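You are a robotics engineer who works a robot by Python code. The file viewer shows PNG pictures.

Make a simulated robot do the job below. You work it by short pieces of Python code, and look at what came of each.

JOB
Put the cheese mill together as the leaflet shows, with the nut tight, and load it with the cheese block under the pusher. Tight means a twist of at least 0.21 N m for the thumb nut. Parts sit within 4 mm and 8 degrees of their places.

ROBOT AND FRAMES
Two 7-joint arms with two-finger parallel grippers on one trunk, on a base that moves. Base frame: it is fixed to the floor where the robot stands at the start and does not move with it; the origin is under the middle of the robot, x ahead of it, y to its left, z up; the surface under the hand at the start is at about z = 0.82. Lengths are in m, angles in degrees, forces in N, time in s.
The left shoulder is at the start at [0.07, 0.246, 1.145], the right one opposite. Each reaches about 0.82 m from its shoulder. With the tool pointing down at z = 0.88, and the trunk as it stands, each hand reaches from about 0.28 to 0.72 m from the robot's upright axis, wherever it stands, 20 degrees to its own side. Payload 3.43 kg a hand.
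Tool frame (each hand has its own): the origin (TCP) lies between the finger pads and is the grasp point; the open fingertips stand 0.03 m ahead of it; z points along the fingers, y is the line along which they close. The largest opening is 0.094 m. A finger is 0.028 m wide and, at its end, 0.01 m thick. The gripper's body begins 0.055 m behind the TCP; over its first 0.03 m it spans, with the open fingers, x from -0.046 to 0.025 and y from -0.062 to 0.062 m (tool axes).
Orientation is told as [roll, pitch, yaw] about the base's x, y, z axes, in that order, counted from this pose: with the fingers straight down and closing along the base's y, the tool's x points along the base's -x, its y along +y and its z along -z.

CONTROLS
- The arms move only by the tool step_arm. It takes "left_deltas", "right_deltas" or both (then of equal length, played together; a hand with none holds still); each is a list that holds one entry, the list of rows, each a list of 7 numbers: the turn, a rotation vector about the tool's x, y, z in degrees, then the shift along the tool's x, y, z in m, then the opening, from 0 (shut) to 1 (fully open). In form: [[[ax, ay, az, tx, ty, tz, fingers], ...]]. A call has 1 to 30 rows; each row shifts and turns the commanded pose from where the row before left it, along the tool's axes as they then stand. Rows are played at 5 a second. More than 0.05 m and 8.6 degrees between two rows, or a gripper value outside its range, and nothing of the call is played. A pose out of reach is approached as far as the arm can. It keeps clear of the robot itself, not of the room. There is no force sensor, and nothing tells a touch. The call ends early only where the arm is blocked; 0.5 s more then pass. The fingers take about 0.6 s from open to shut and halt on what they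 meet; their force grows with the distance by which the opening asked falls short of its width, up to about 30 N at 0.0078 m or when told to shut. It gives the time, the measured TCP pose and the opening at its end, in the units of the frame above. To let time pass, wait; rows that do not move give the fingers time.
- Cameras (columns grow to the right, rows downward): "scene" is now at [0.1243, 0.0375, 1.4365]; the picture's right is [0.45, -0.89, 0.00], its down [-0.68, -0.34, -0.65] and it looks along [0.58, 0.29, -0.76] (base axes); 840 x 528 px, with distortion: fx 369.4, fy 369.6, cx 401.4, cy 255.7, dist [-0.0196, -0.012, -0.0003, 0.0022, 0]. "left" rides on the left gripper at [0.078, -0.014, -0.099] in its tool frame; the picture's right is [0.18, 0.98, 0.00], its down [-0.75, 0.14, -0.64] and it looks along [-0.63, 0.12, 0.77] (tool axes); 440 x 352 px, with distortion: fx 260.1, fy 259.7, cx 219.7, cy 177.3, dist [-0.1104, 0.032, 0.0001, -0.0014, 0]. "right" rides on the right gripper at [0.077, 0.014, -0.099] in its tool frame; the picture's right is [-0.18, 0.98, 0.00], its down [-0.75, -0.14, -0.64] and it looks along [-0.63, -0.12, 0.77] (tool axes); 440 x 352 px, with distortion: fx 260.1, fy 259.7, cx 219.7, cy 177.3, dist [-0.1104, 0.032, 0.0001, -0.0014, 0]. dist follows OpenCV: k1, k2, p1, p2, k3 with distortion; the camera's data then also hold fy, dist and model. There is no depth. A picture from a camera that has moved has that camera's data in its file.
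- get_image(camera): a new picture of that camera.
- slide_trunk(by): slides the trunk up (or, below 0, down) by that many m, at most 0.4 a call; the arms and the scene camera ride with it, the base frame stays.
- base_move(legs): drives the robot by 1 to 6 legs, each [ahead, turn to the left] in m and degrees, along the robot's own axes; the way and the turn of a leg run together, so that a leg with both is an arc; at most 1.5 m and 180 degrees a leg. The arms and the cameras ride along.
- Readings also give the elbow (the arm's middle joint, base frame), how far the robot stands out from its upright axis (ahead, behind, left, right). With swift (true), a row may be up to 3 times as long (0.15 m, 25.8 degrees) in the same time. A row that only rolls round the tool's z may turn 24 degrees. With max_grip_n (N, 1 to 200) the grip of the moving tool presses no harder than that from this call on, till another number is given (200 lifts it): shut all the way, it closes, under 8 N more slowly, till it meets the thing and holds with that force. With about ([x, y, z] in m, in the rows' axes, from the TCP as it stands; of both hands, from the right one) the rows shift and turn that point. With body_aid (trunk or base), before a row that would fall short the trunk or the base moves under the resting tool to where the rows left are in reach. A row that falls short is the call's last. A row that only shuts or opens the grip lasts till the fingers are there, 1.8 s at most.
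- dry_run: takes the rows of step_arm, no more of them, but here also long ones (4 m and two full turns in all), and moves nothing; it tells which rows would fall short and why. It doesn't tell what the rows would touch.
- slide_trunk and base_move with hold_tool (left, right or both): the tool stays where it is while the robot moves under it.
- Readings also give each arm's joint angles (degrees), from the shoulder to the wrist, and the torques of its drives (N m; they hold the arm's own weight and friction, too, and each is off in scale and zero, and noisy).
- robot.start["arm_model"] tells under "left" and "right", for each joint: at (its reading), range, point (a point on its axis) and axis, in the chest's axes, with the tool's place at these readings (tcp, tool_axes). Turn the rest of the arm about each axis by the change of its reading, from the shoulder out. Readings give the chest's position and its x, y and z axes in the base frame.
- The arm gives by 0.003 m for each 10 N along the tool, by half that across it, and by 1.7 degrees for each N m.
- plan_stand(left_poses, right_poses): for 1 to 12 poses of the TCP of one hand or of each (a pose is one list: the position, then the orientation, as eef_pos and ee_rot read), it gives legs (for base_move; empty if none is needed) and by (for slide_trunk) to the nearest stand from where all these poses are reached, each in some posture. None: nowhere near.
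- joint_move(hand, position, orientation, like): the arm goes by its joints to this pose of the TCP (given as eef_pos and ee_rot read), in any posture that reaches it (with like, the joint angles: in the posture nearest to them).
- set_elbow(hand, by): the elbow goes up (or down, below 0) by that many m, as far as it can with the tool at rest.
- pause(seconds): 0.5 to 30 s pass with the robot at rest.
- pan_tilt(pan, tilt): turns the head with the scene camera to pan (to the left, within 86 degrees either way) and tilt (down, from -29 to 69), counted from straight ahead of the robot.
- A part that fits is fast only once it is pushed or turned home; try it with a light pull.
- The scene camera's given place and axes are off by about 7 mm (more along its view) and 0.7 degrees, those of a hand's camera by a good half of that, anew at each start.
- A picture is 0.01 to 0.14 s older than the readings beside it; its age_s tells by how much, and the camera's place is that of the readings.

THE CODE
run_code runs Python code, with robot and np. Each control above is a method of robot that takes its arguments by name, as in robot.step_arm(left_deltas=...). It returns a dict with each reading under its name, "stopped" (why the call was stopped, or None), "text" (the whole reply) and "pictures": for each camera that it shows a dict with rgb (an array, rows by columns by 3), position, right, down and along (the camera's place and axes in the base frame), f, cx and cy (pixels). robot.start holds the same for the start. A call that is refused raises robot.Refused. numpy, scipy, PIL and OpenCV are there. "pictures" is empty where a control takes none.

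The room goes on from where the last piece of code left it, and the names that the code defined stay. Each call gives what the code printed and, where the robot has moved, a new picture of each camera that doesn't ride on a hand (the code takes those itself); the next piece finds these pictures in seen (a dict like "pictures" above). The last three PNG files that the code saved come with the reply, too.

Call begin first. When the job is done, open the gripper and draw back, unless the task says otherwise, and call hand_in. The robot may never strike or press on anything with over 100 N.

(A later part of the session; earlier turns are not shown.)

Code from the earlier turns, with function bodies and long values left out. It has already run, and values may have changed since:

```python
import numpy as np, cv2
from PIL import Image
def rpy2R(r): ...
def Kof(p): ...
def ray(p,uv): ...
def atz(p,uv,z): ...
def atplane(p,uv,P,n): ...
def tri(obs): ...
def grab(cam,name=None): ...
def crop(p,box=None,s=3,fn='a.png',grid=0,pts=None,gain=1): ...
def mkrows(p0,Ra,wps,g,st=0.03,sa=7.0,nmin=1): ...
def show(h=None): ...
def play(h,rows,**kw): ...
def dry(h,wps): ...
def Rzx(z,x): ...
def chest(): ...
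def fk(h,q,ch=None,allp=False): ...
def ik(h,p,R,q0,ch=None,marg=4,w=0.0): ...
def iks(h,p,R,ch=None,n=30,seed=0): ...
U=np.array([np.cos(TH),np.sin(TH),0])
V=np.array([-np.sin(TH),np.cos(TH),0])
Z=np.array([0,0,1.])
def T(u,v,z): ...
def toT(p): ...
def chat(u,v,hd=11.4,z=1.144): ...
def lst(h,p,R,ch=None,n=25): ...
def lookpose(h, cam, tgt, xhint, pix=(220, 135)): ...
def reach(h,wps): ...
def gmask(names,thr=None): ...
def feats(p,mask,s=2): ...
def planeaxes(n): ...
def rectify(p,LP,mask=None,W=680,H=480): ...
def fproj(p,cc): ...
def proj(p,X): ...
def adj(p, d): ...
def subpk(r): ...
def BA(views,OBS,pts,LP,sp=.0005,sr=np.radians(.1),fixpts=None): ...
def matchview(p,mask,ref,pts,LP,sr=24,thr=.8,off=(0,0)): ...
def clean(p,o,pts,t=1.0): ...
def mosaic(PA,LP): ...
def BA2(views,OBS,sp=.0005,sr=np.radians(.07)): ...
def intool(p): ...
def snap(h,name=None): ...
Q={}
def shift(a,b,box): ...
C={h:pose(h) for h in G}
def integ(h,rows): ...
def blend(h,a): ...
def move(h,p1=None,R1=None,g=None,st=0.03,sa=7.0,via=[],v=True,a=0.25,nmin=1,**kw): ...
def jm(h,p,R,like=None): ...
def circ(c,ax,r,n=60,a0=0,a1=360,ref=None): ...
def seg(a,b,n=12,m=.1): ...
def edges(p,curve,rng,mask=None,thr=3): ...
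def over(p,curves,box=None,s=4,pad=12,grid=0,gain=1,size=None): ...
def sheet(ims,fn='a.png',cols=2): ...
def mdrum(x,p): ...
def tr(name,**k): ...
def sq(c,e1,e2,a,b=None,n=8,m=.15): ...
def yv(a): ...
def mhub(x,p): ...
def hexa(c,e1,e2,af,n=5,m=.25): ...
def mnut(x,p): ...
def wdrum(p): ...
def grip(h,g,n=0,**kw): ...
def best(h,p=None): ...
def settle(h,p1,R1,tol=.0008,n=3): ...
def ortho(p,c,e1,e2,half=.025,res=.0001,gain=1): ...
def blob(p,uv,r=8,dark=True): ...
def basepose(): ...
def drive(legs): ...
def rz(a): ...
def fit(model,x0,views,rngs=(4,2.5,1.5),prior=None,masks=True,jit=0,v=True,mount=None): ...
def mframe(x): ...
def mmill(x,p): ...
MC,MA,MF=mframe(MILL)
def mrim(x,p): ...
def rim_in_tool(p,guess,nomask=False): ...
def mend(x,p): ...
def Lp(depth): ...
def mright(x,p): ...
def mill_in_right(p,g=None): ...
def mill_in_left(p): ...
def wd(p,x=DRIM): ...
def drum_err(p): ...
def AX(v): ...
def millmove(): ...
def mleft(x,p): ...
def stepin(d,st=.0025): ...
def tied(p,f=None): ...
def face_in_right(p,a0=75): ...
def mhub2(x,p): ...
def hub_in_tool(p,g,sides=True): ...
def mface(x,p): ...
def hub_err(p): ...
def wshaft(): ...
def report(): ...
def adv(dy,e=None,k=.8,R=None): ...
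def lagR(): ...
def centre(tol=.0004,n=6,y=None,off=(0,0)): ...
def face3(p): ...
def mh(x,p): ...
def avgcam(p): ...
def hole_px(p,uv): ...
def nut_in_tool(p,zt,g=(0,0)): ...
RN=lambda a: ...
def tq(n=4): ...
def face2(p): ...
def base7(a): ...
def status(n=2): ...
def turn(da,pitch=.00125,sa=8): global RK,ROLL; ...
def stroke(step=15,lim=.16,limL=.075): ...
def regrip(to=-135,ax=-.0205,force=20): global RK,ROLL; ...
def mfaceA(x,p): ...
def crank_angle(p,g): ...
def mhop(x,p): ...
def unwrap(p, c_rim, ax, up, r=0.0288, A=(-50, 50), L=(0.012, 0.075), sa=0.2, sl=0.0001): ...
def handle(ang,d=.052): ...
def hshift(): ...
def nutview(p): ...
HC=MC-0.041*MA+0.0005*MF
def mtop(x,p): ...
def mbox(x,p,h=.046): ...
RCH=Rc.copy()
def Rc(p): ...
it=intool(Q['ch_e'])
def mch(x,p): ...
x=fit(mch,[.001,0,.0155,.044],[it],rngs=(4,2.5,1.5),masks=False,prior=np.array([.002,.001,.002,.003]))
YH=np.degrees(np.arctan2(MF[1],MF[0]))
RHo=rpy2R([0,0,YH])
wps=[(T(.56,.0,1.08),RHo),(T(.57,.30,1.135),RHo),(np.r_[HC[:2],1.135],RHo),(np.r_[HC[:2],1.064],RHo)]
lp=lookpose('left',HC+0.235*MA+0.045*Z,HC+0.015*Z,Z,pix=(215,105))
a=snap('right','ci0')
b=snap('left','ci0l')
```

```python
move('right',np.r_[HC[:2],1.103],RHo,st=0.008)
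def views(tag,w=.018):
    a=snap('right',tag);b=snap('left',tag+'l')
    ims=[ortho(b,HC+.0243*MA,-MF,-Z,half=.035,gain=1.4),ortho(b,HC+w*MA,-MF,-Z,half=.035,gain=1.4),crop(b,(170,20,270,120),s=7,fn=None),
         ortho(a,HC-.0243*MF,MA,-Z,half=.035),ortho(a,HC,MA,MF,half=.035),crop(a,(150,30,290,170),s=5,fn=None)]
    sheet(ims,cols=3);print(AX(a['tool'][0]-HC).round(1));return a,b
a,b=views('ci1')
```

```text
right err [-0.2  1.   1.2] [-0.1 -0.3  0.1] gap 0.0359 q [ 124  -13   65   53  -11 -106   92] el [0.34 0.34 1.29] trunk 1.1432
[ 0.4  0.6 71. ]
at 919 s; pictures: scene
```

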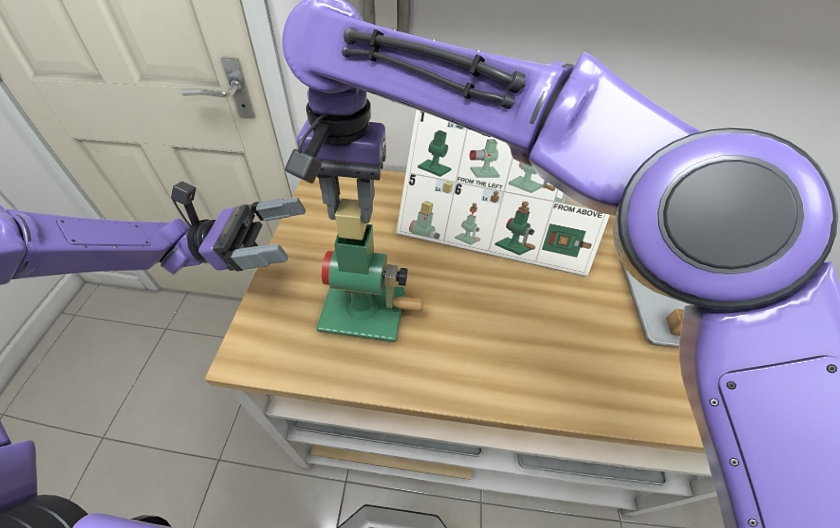

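View /workdir/runs/start0/a.png

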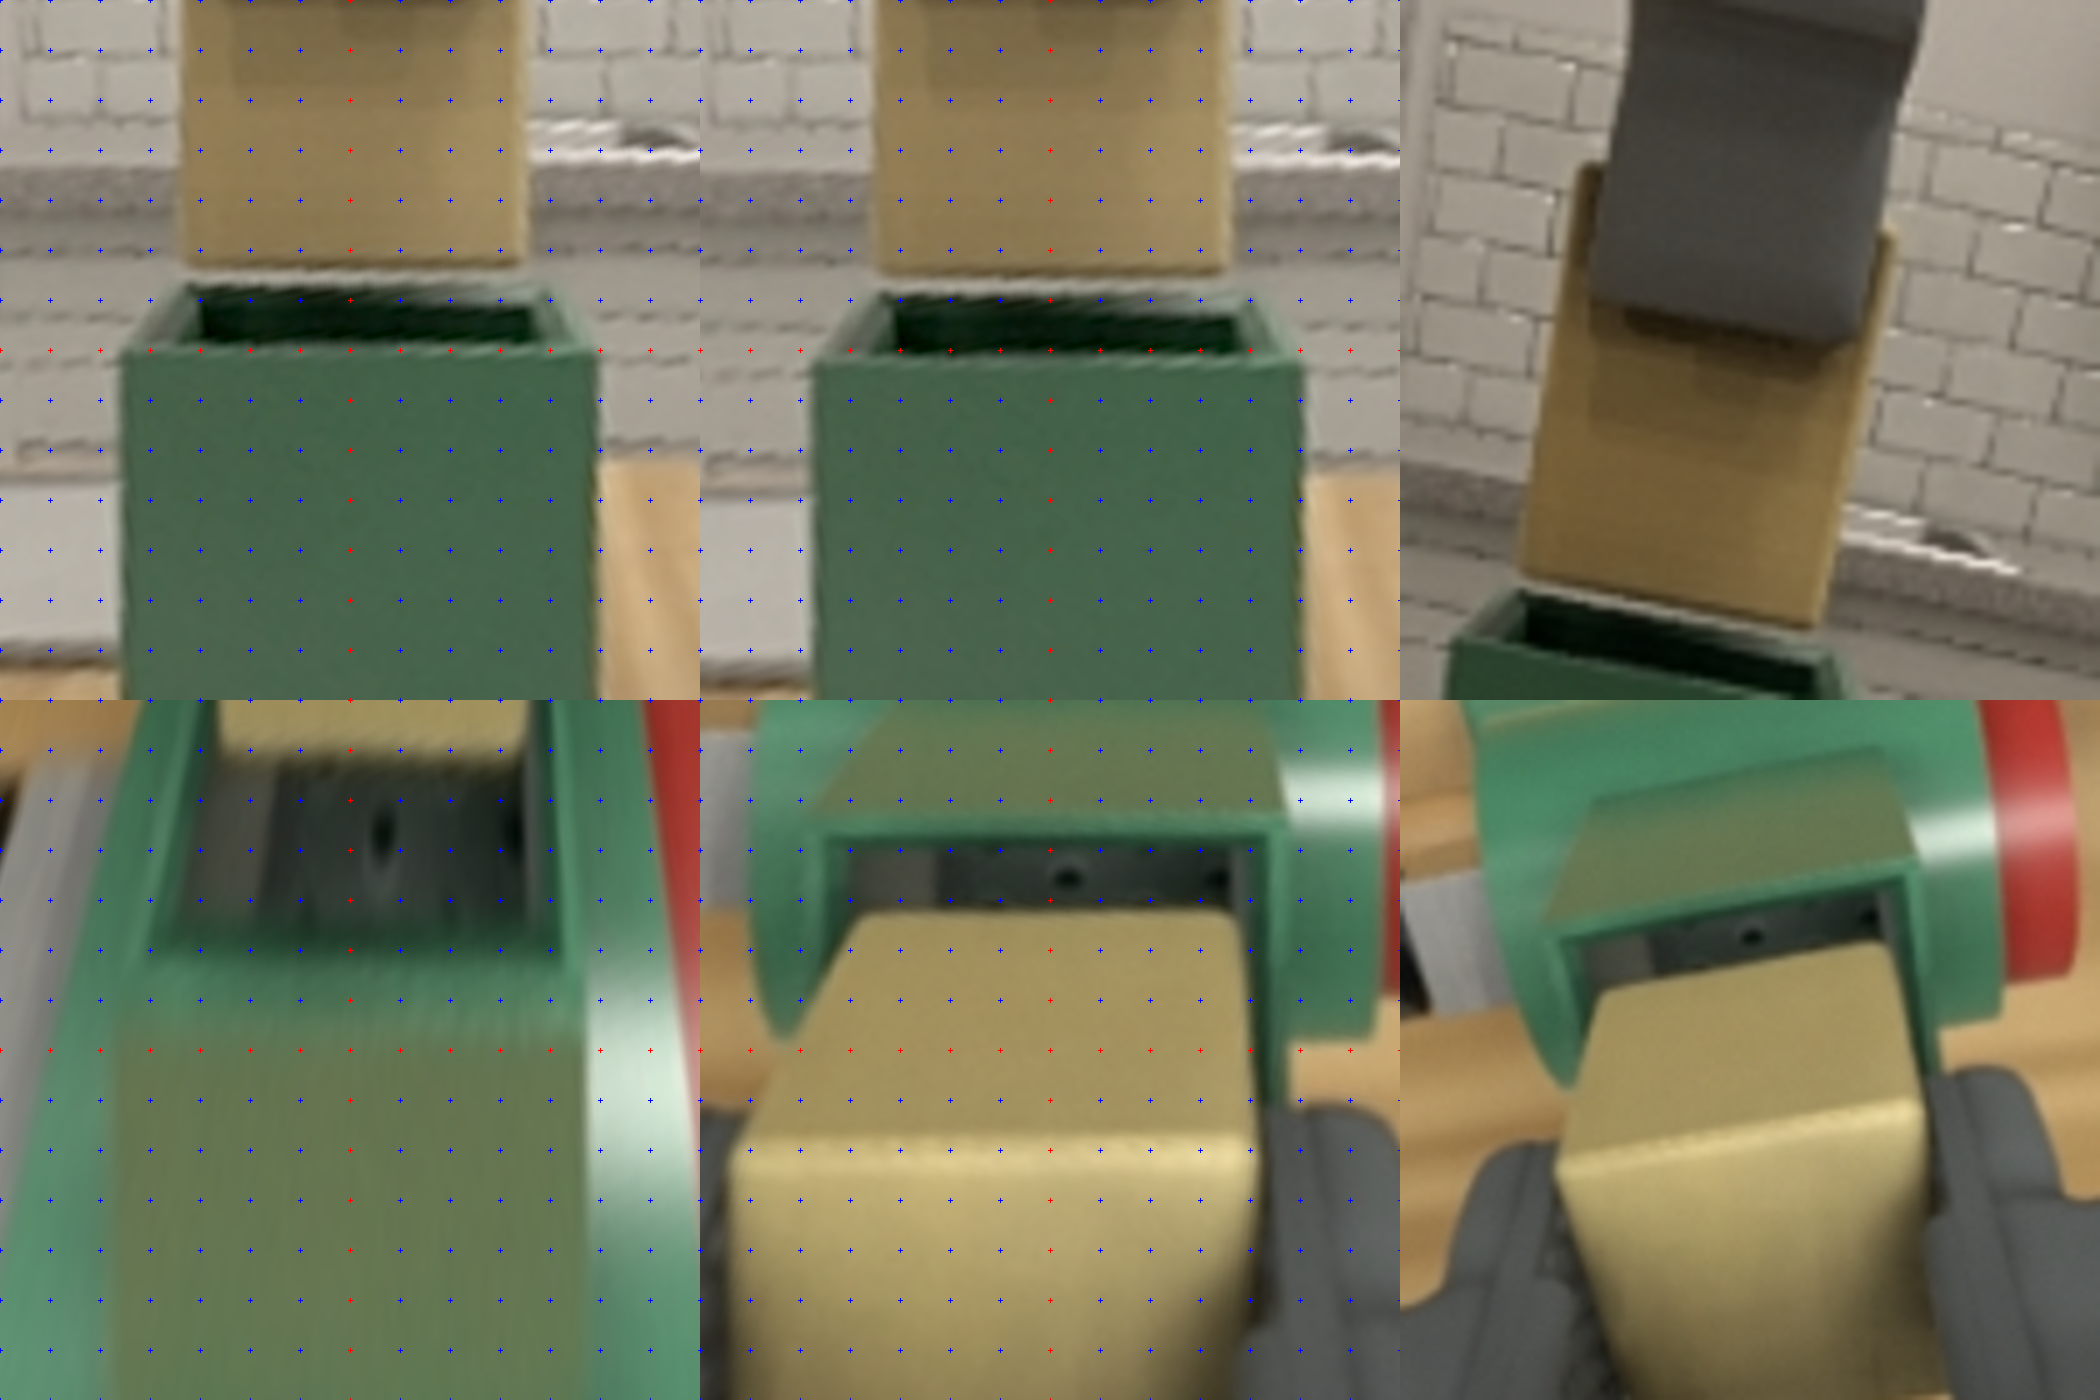

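```python
print(AX(C['right'][0]-HC).round(1))
p=C['right'][0]-0.0006*MF-0.0006*MA
move('right',p-0.004*Z,RHo,st=0.003,a=0)
move('right',p-0.026*Z,RHo,st=0.003,a=0)
a,b=views('ci2')
Image.open('a.png').save('b.png')
```

```text
[-0.   0.3 70.3]
right err [-0.6  0.6  1.1] [-0.1 -0.3  0.1] gap 0.0359 q [ 124  -13   65   55  -11 -105   92] el [0.34 0.34 1.29] trunk 1.1432
right err [-0.7  0.4  0.2] [-0.1 -0.3  0.1] gap 0.0359 q [ 123  -12   63   57  -13 -101   91] el [0.34 0.34 1.28] trunk 1.1432
[-0.6  1.1 46. ]
at 922 s; pictures: scene
```

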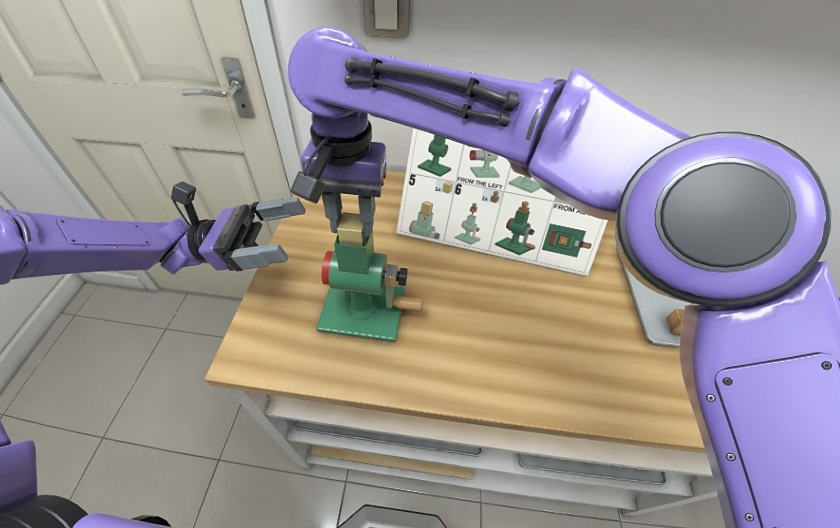

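View /workdir/runs/start0/b.png

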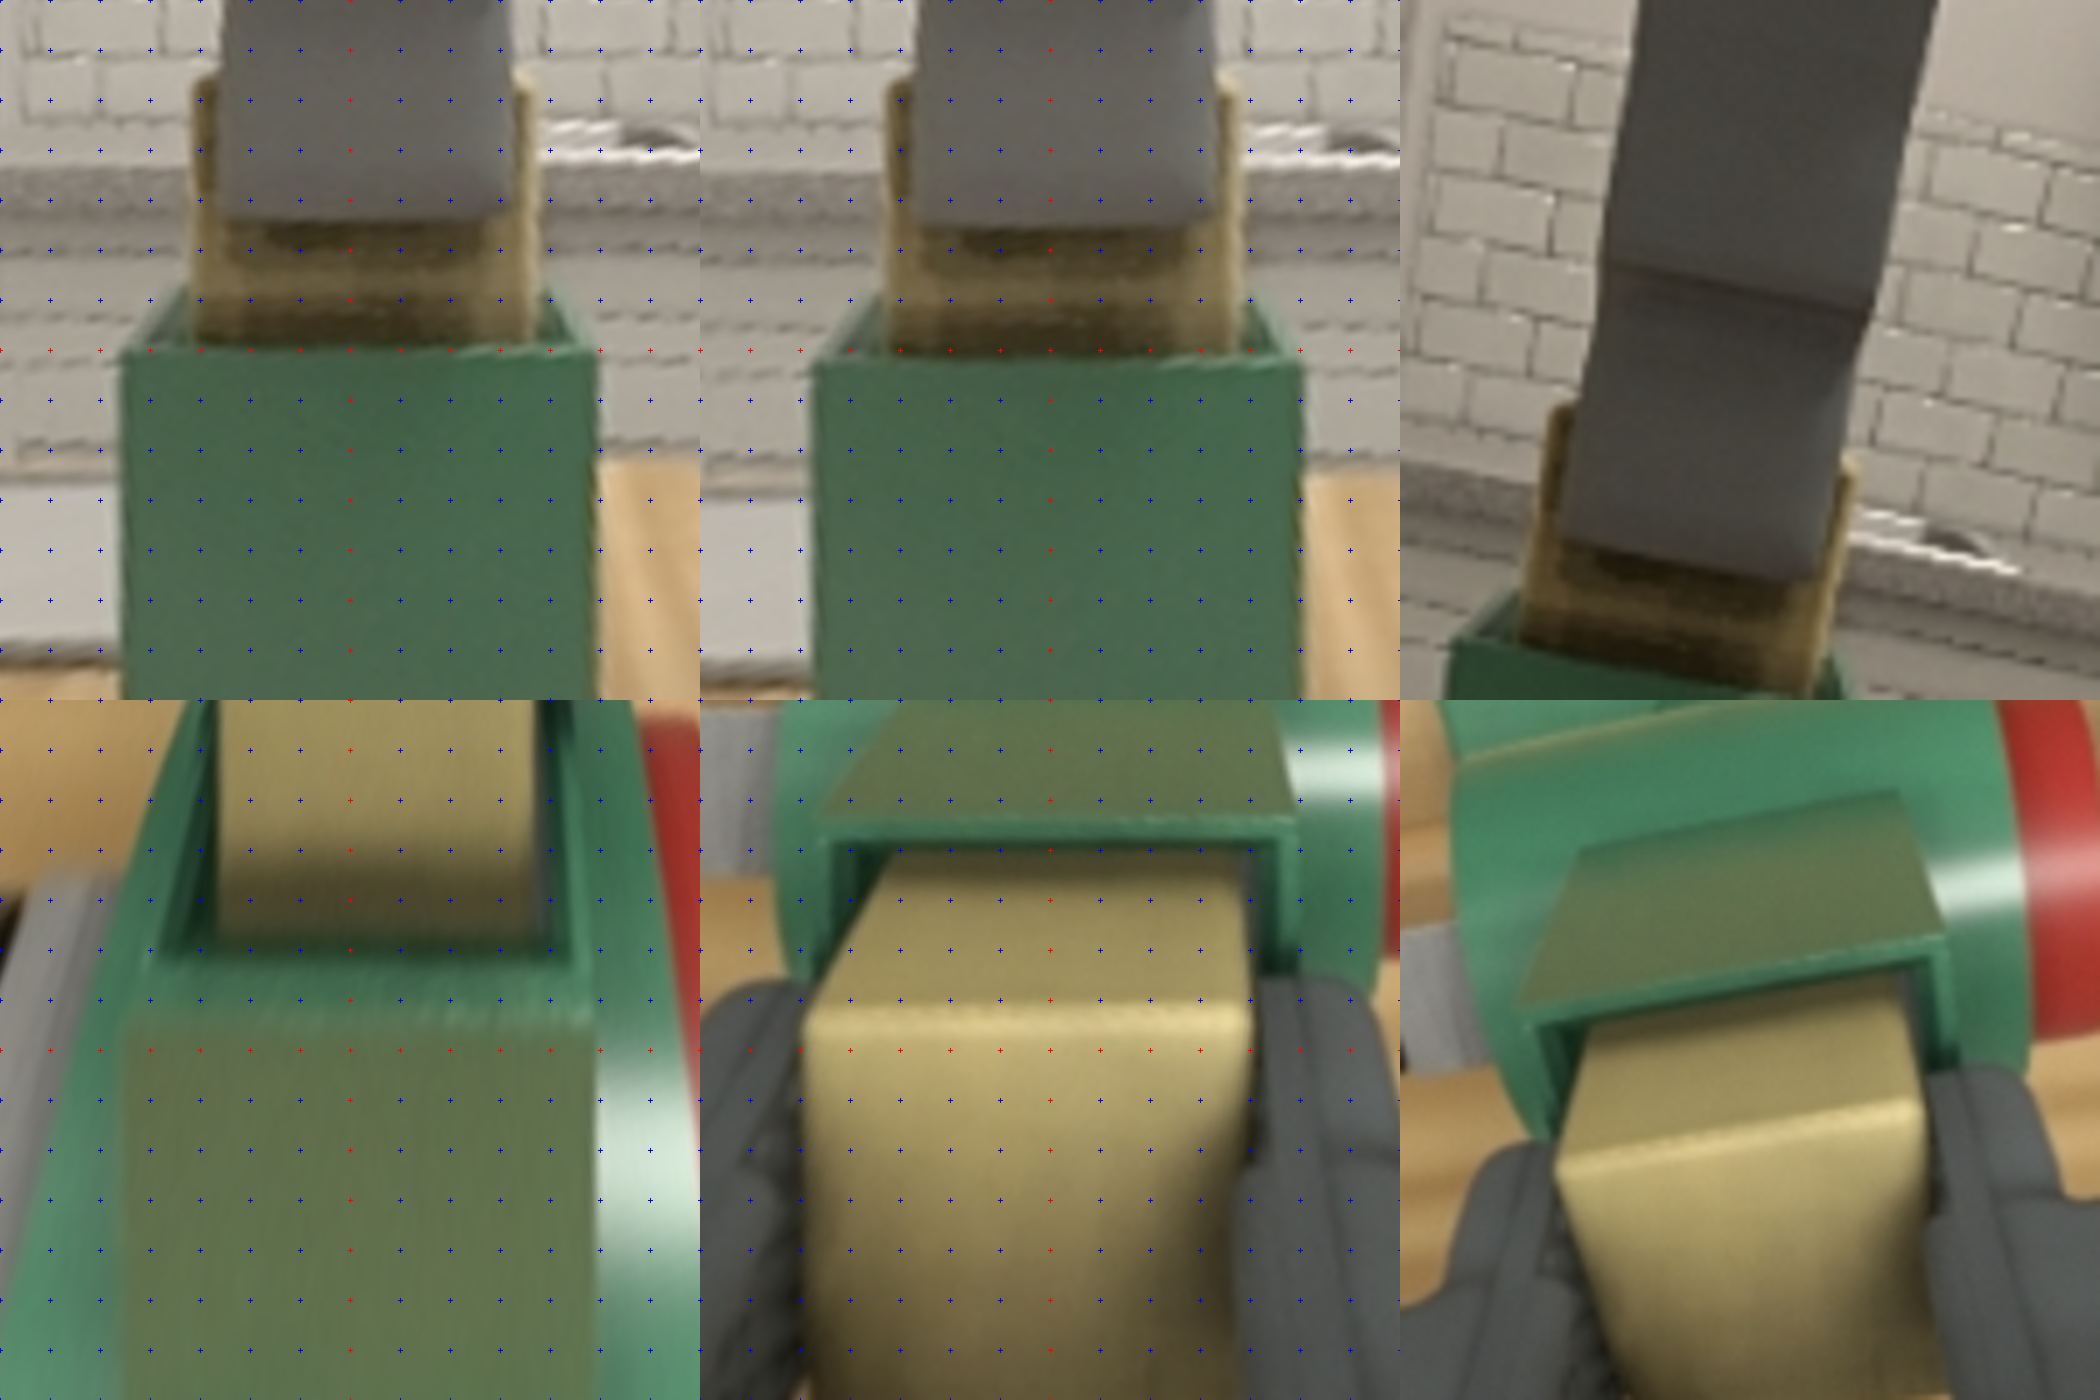

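```python
move('right',C['right'][0]-0.0105*Z,RHo,st=0.003,a=0)
b0=snap('left','ci3l')
grip('right',0.47,n=2)
b1=snap('left','ci4l');a1=snap('right','ci4')
move('right',C['right'][0]+0.03*Z,RHo,st=0.008)
a2=snap('right','ci5')
sheet([crop(b0,(170,40,270,140),s=7,fn=None),crop(b1,(170,40,270,140),s=7,fn=None),crop(a1,(150,50,290,190),s=5,fn=None),crop(a2,(150,30,290,170),s=5,fn=None)],fn='c.png')
```

```text
right err [-0.4 -0.  -0.2] [-0.1 -0.3  0.1] gap 0.0359 q [123 -12  63  58 -14 -99  90] el [0.34 0.34 1.28] trunk 1.1432
right gap 0.0449 
right err [-0.6 -0.1  1.1] [-0.2  0.2  0.2] gap 0.0449 q [ 124  -13   65   54  -11 -105   92] el [0.34 0.34 1.29] trunk 1.1437
at 926 s; pictures: scene, c.png
```

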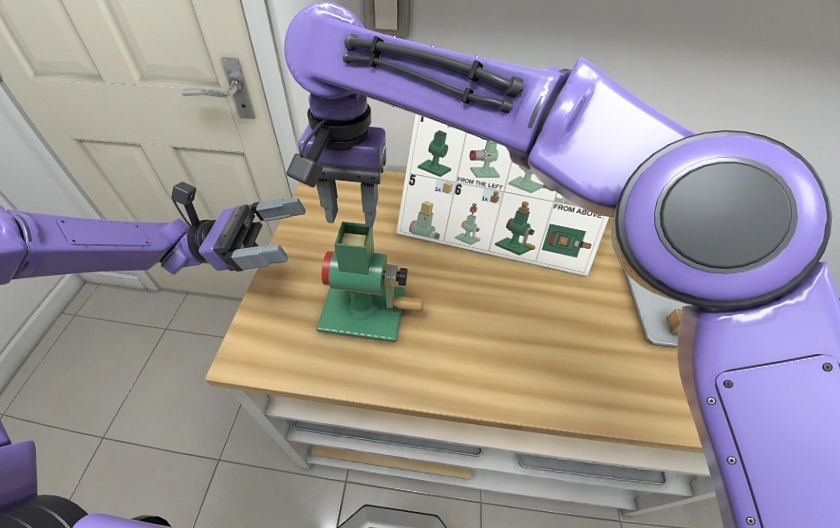

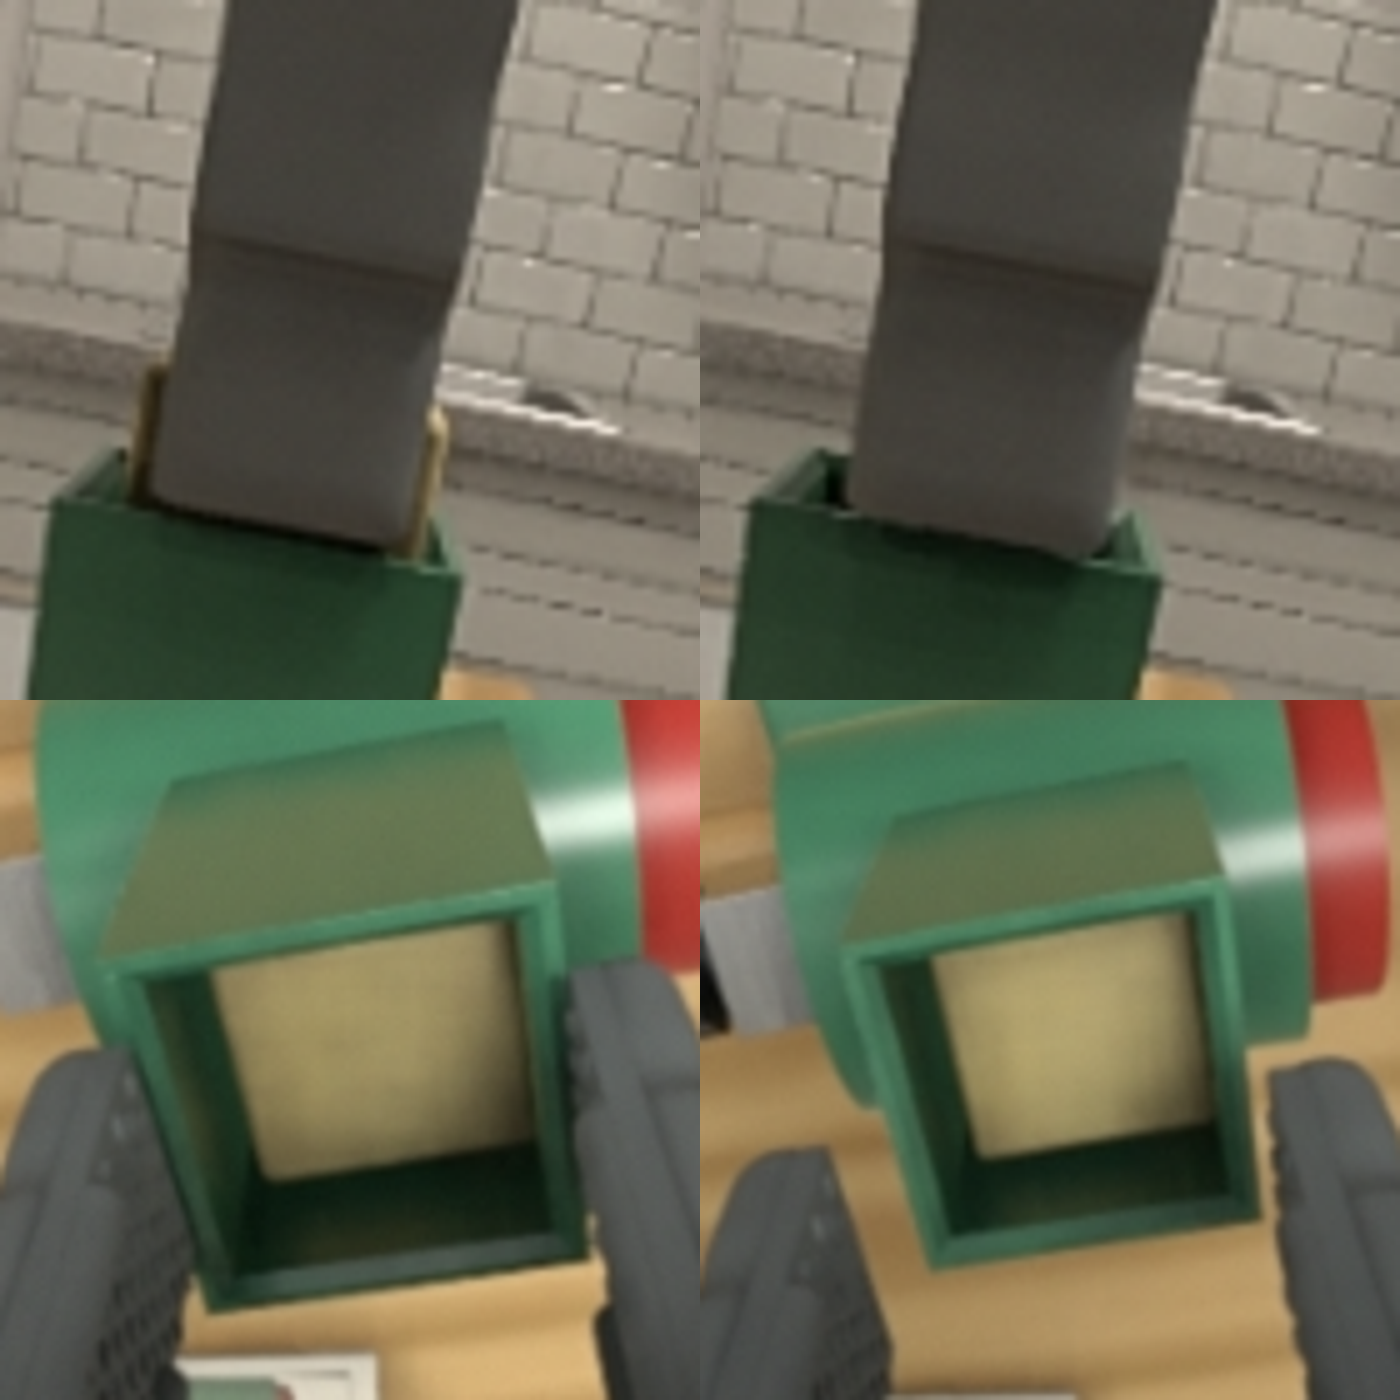

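```python
tv=lookpose('right',HC+0.175*Z+0.002*MF,HC,-MF,pix=(220,105))
print(AX(tv[0]-HC),tv[1].round(2),reach('right',[(C['right'][0]+.02*Z,RHo),tv]))
move('right',tv[0],tv[1],via=[(C['right'][0]+.02*Z,RHo)],st=0.015,sa=5,g=0.7)
a=snap('right','ci6')
def mct(x,p):
    e1=np.cos(x[3])*MF+np.sin(x[3])*MA;e2=np.cross(Z,e1)
    s=sq(x[:3],e1,e2,.0352,.0352,n=10,m=.15)
    return s if p is Q['ci6'] or p.get('nm')=='ci6' else [s[0],s[2],s[3]]
crop(a,(150,35,290,175),s=6,fn='d.png',grid=10)
```

```text
right hand would fall short: row 2 (row 2: the arm would meet the robot's body; short by 0.02 m and 11.0 degrees; no clear posture reaches the last pose from here; it does with the base 0.1 m ahead and 0.0 to the left; it does with the tool turned by [22.0, -17.0, -11.0] degrees about the base axes; with body_aid the robot looks for a place from which the rows are in reach)
[30.4 -6.7 51.9] [[-0.89 -0.14 -0.42]
 [-0.16  0.99  0.01]
 [ 0.42  0.08 -0.91]] False
!! None ["right hand out of reach, approached as far as the arm can: row 6 (row 6: the arm would meet the robot's body; short by 0.005 m and 3.0 degrees)"]
right err [-14.4  -0.2  15.1] [  0.1 -11.2   0.7] gap 0.0655 q [ 113  -21   65   28    7 -128   94] el [0.34 0.38 1.24] trunk 1.1437
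Traceback (most recent call last):
  File "code138", line 3, in <module>
    move('right',tv[0],tv[1],via=[(C['right'][0]+.02*Z,RHo)],st=0.015,sa=5,g=0.7)
    ~~~~^^^^^^^^^^^^^^^^^^^^^^^^^^^^^^^^^^^^^^^^^^^^^^^^^^^^^^^^^^^^^^^^^^^^^^^^^
  File "code27", line 25, in move
    if bad: raise RuntimeError('move fell short')
            ^^^^^^^^^^^^^^^^^^^^^^^^^^^^^^^^^^^^^
RuntimeError: move fell short
at 927 s; pictures: scene
```

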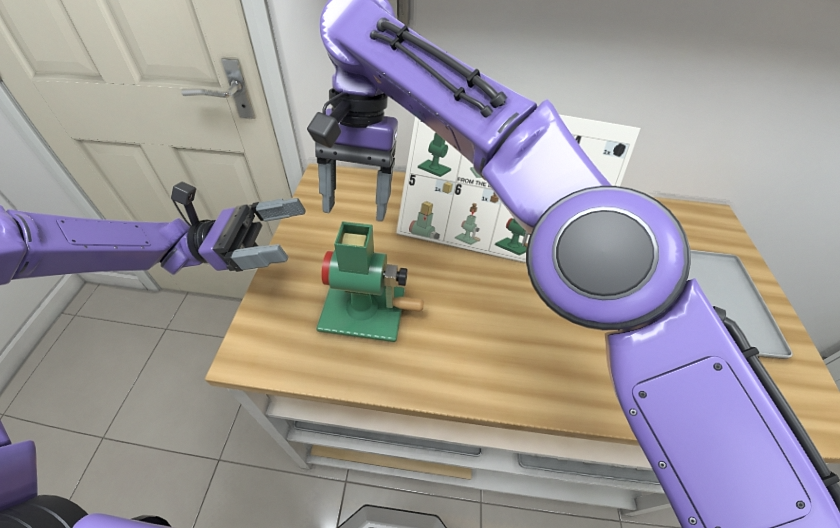

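```python
a=snap('right','ci6')
move('right',np.r_[HC[:2],1.125]-0.01*MF,RHo,st=0.015,sa=5,g=0.7)
def mct(x,p):
    e1=np.cos(x[3])*MF+np.sin(x[3])*MA;e2=np.cross(Z,e1)
    s=sq(x[:3],e1,e2,.0352,.0352,n=10,m=.15)
    return [s[0],s[2],s[3]]
vs=[]
for n in ('ci4','ci5','ci6'):
    p=Q[n];xh=fit(lambda x,p:mhop(np.r_[x,0,.0475],p),HC,[p],rngs=(3,2,1.5),prior=np.array([.002]*3),v=False);print(n,AX(xh-HC).round(1))
    q=dict(p);q['position']=p['position']-(xh-HC);vs.append(q)
x=fit(mct,np.r_[HC[:2],1.017,0],vs,rngs=(4,2.5,1.5),masks=False)
print(AX(x[:3]-HC).round(1),np.degrees(x[3]))
sheet([over(q,mct(x,q)+mhop(np.r_[HC,0,.0475],q),size=130,s=5) for q in vs],cols=3,fn='d.png')
```

```text
right err [-0.6  1.5  1.2] [ 0.   0.3 -0.3] gap 0.0655 q [ 126  -12   68   54   -9 -109   96] el [0.34 0.34 1.3 ] trunk 1.1437
ci4 [ 0.5 -0.4  2.6]
ci5 [-1.   0.3  4.9]
ci6 [ 0.2 -0.3  2.9]
n 79 med 0.42 x [0.4779 0.6497 1.0122 0.0088] sd [0.0002 0.0001 0.0004 0.0055]
[  0.9   1.1 -20.8] 0.5048956644923132
at 928 s; pictures: scene, d.png
```

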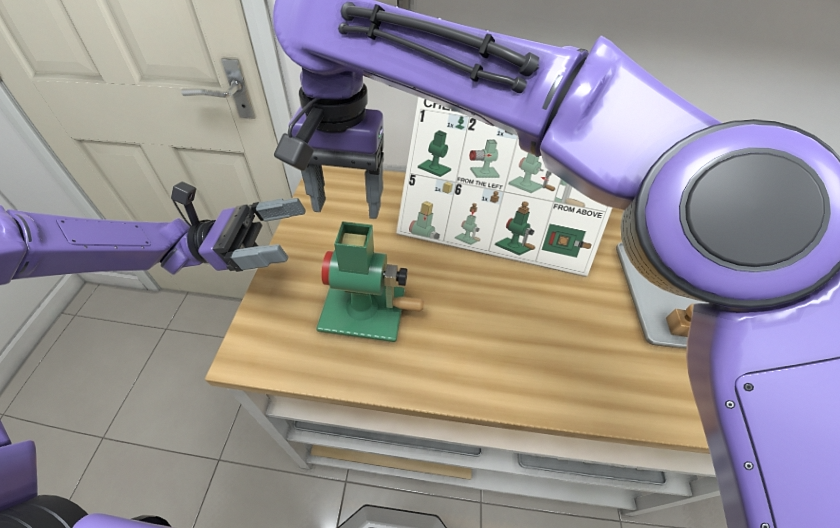

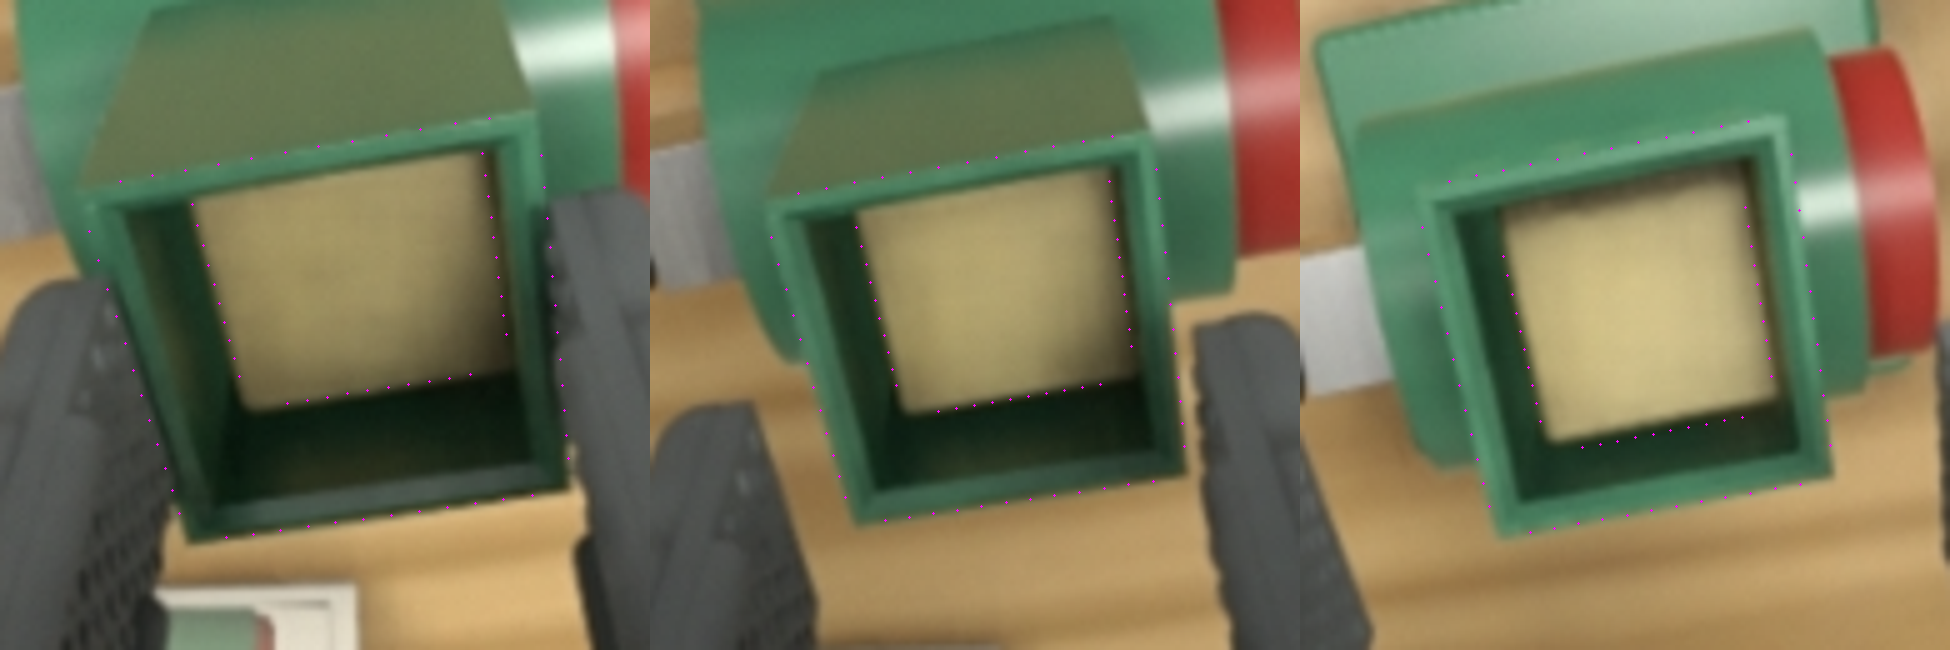

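```python
wps2=[(T(.57,.30,1.13),RHo),(T(.58,.08,1.04),RHo),(T(.636,-.02,0.965),rpy2R([0,0,7.5]))]
assert reach('right',wps2)
move('right',*wps2[-1],via=wps2[:-1],st=0.03)
a=snap('right','pu_b')
move('right',T(.636,-.063,0.945),rpy2R([0,0,7.5]),st=0.02)
b=snap('right','pu_c')
P0=np.r_[T(.636,-.063,.858),np.radians(7.5),.036,.036]
sheet([over(c,mtop(P0,c)+[circ(P0[:3]+.027*Z,Z,.0145,24)],size=130,s=5) for c in (Q['pu_a'],a,b)],cols=3,fn='e.png')
```

```text
right err [-3.6 -1.1 -2.3] [ 0.1  0.  -0.3] gap 0.0655 q [120  63  51  82 -46 -97  47] el [ 0.31 -0.01  1.2 ] trunk 1.1416
right err [-0.9 -3.1 -2.7] [-0.1 -0.  -0.2] gap 0.0655 q [116  64  52  75 -47 -95  39] el [ 0.31 -0.01  1.19] trunk 1.1399
at 935 s; pictures: scene, e.png
```

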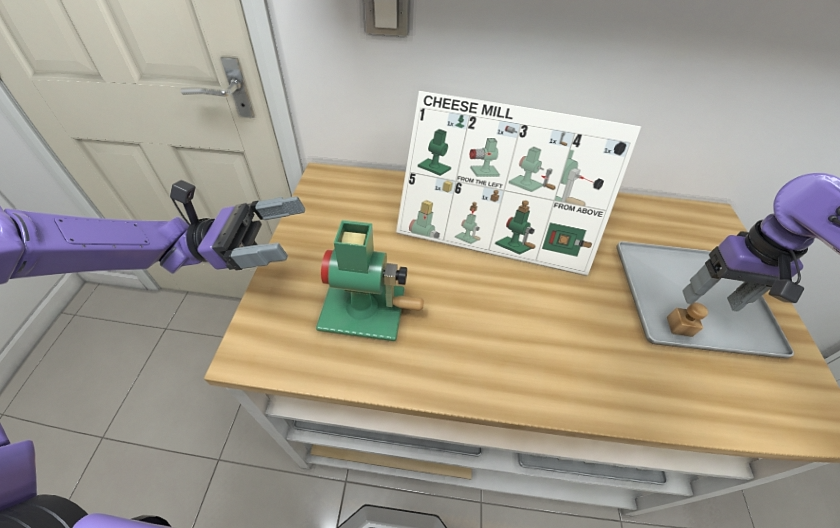

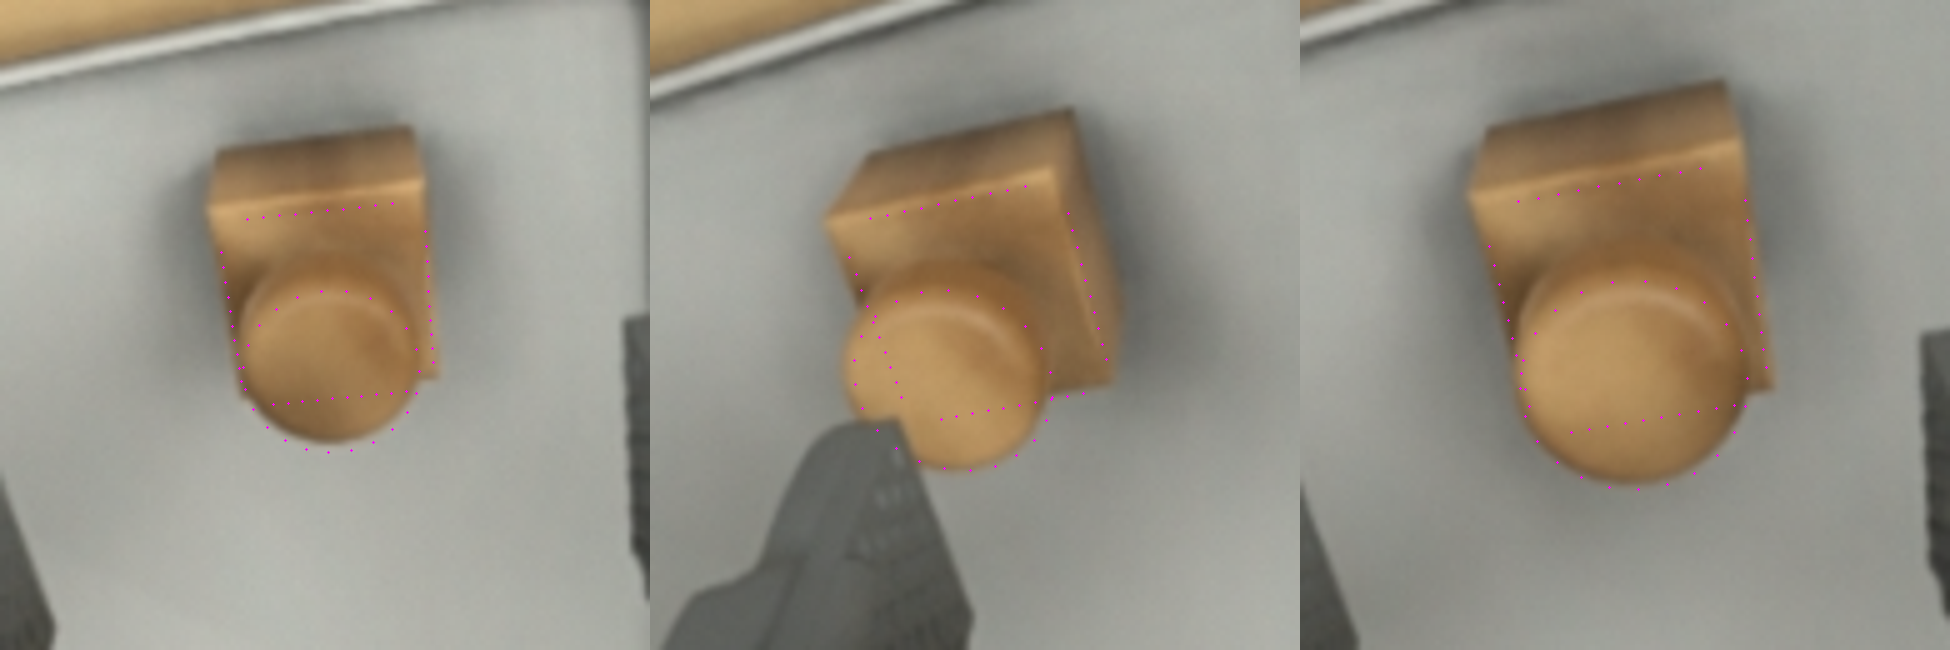

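```python
def mpu(x,p):
    e1=np.array([np.cos(x[3]),np.sin(x[3]),0]);e2=np.cross(Z,e1);w=x[4]/2;c=x[:3]
    k=lambda s,t,z=0:c+s*w*e1+t*w*e2+z*Z
    return [seg(k(-1,-1),k(-1,1),12,.1),seg(k(-1,-1),k(-.1,-1),6,.15),seg(k(-1,1),k(1,1),10,.1),seg(k(1,.75),k(1,.95),2,.1),seg(k(-1,-1,-x[5]),k(-1,1,-x[5]),12,.1),
            circ(c+x[6]*Z,Z,x[7],16,-60,100,ref=e1)]
x0=np.r_[T(.635,-.063,.854),np.radians(7.5),.038,.030,.027,.015]
vs=[Q['pu_a'],Q['pu_b'],Q['pu_c']]
x=fit(mpu,x0,vs,rngs=(4,2.5,1.5),jit=.0008)
PU=x.copy();print(toT(x[:3]),np.degrees(x[3]))
sheet([over(c,mpu(x,c),size=110,s=6) for c in fit.cams],cols=3,fn='e.png')
```

```text
n 165 med 0.11 x [0.6329 0.0636 0.8609 0.1433 0.037  0.0331 0.0278 0.0147] sd [0.0014 0.0005 0.0033 0.0034 0.0006 0.0006 0.0006 0.0003]
[ 0.63294964 -0.06275668  0.86089331] 8.210502137747602
at 935 s; pictures: e.png
```

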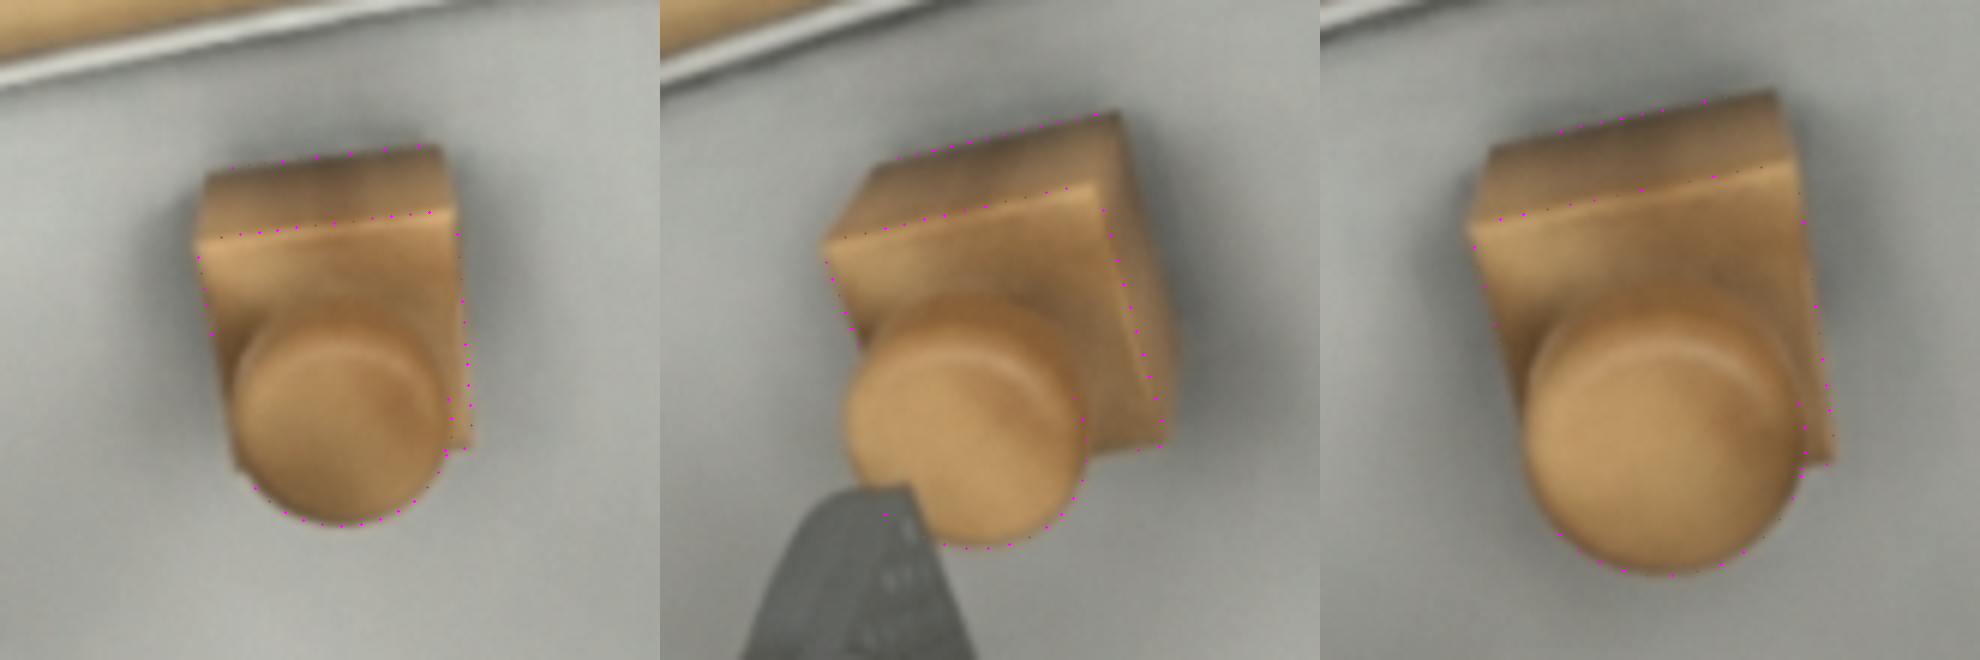

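```python
RPU=rpy2R([0,0,8.2])
pp=T(.6345,-.0628,0.879)
move('right',pp+.03*Z,RPU,st=0.012,g=0.62)
move('right',pp,RPU,st=0.008)
a=snap('right','pu_d')
x1=PU.copy();x1[:3]=T(.6345,-.0628,.857);x1[4:]=[.0377,.034,.0283,.015]
vs=[Q['pu_a'],Q['pu_b'],Q['pu_c'],a]
x=fit(mpu,x1,vs,rngs=(4,2.5,1.5),jit=.0008)
PU=x.copy();print(toT(x[:3]),np.degrees(x[3]))
c=fit.cams[-1];tp,tR=a['tool'];tp=tp+c['position']-a['position'];print('in tool',(tR.T@(x[:3]-tp)*1e3).round(1),np.degrees(np.arctan2(-tR[1,0],-tR[0,0])))
sheet([crop(a,s=2,fn=None),over(c,mpu(x,c),size=170,s=4)],fn='e.png')
```

```text
right err [-2.4 -0.2 -1.4] [-0.2  0.2 -0.2] gap 0.0598 q [112  64  51  76 -49 -89  36] el [ 0.32 -0.01  1.18] trunk 1.1399
right err [-0.1  0.6  0.8] [ 0.  -0.2 -0.1] gap 0.0598 q [109  62  50  74 -51 -84  34] el [ 0.32 -0.    1.17] trunk 1.1399
n 221 med 0.12 x [0.6326 0.0639 0.8621 0.1429 0.0367 0.0329 0.0281 0.0145] sd [0.0008 0.0004 0.0017 0.0026 0.0004 0.0004 0.0004 0.0002]
[ 0.63271116 -0.06239576  0.86213772] 8.185328748147196
in tool [ 2.5 -0.7 19.1] 8.120130436834762
at 938 s; pictures: scene, e.png
```

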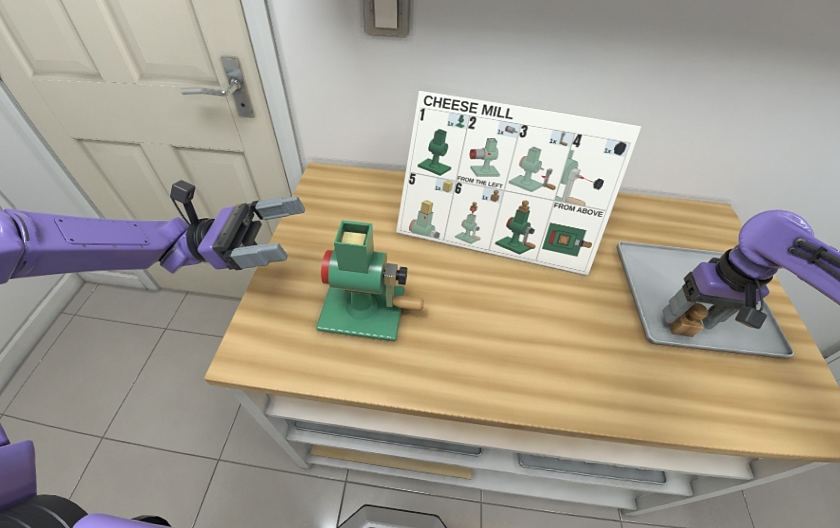

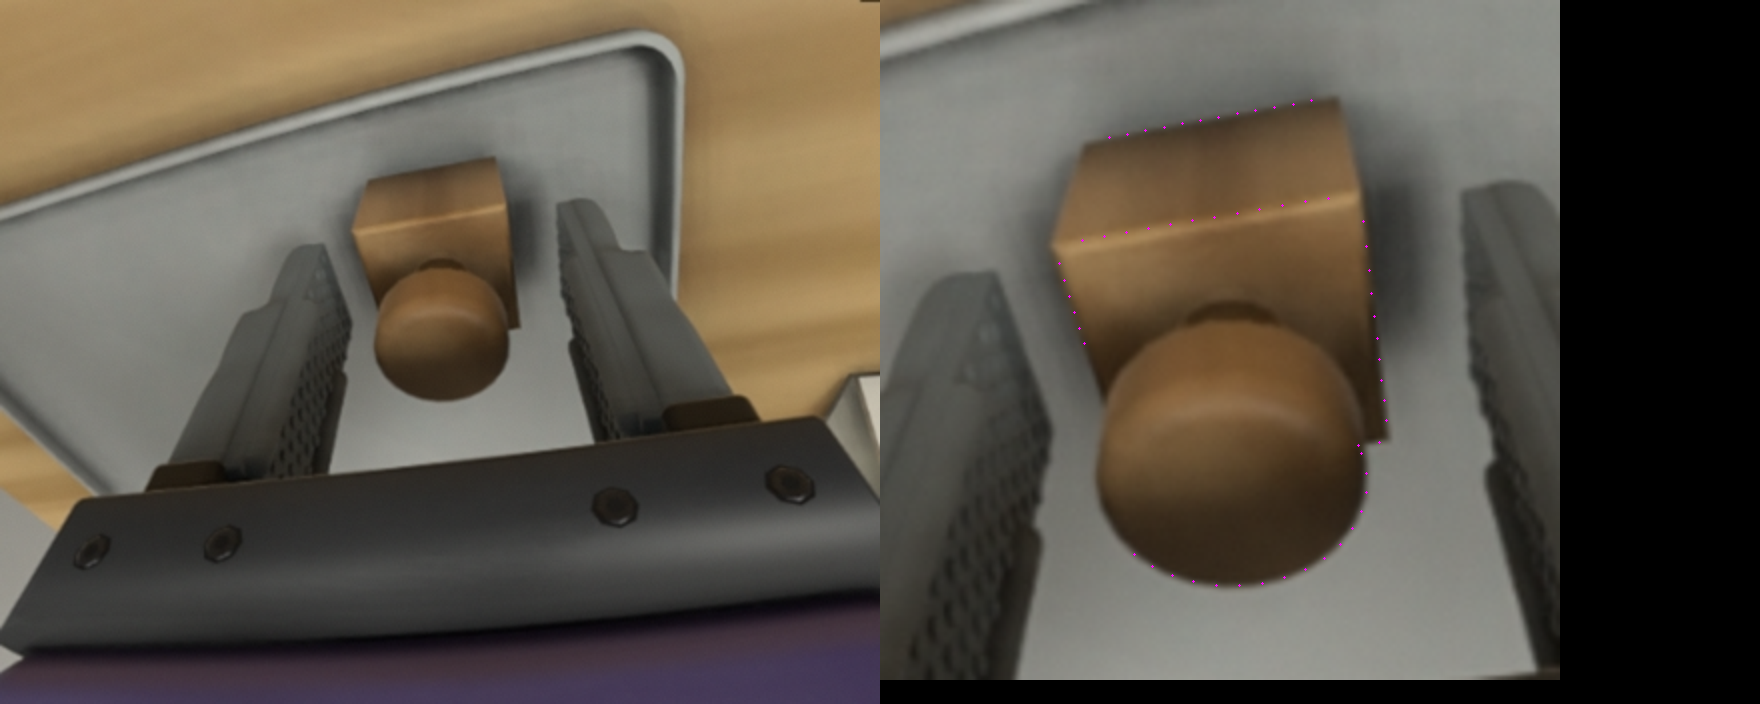

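```python
move('right',C['right'][0]+0.002*Z-0.001*U-0.0004*V,RPU,st=0.003,a=0)
grip('right',0.0,max_grip_n=10)
a=snap('right','pu_e')
move('right',C['right'][0]+0.02*Z,RPU,st=0.006)
move('right',C['right'][0]+0.06*Z,RPU,st=0.015)
b=snap('right','pu_f')
it=intool(b)
def mpt(x,p,w=None):
    w=PW/2;c=x[:3];e1=-np.array([1.,0,0]);e2=np.array([0,1.,0]);zz=-np.array([0,0,1.])
    k=lambda s,t,z=0:c+s*w*e1+t*w*e2+z*zz
    return [seg(k(-1,-1),k(-1,1),12,.1),seg(k(-1,-1,-x[3]),k(-1,1,-x[3]),12,.1),seg(k(-1,-1,-.012),k(-1,-1,-x[3]),8,.1),seg(k(-1,1,-.012),k(-1,1,-x[3]),8,.1),seg(k(1,.75),k(1,.9),2,.1)]
PW=LAST['right_finger_gap'] if 'LAST' in globals() else .037
print(PW)
x=fit(mpt,[.001,0,.022,.033],[it],rngs=(4,2.5,1.5),masks=False,prior=np.array([.002,.001,.003,.003]));PT=x.copy()
sheet([crop(a,(140,40,320,220),s=4,fn=None),crop(b,(140,40,320,220),s=4,fn=None),over(it,mpt(x,it),size=180,s=4)],cols=3,fn='e.png')
```

```text
right err [0.4 0.3 0.9] [-0.   0.2 -0.2] gap 0.0592 q [109  62  50  74 -50 -84  34] el [ 0.32 -0.    1.17] trunk 1.1399
right gap 0.0371 
right err [-0.2  0.7  1.5] [ 0.   0.  -0.2] gap 0.0371 q [113  63  49  75 -49 -87  35] el [ 0.32 -0.01  1.18] trunk 1.1399
right err [ 1.9  0.7 -1.1] [ 0.   0.  -0.2] gap 0.0371 q [119  64  51  76 -45 -97  39] el [ 0.31 -0.01  1.2 ] trunk 1.1395
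0.037
n 41 med 0.05 x [0.0005 0.0001 0.0209 0.0326] sd [0.0002 0.0001 0.0004 0.0003]
at 943 s; pictures: scene
```

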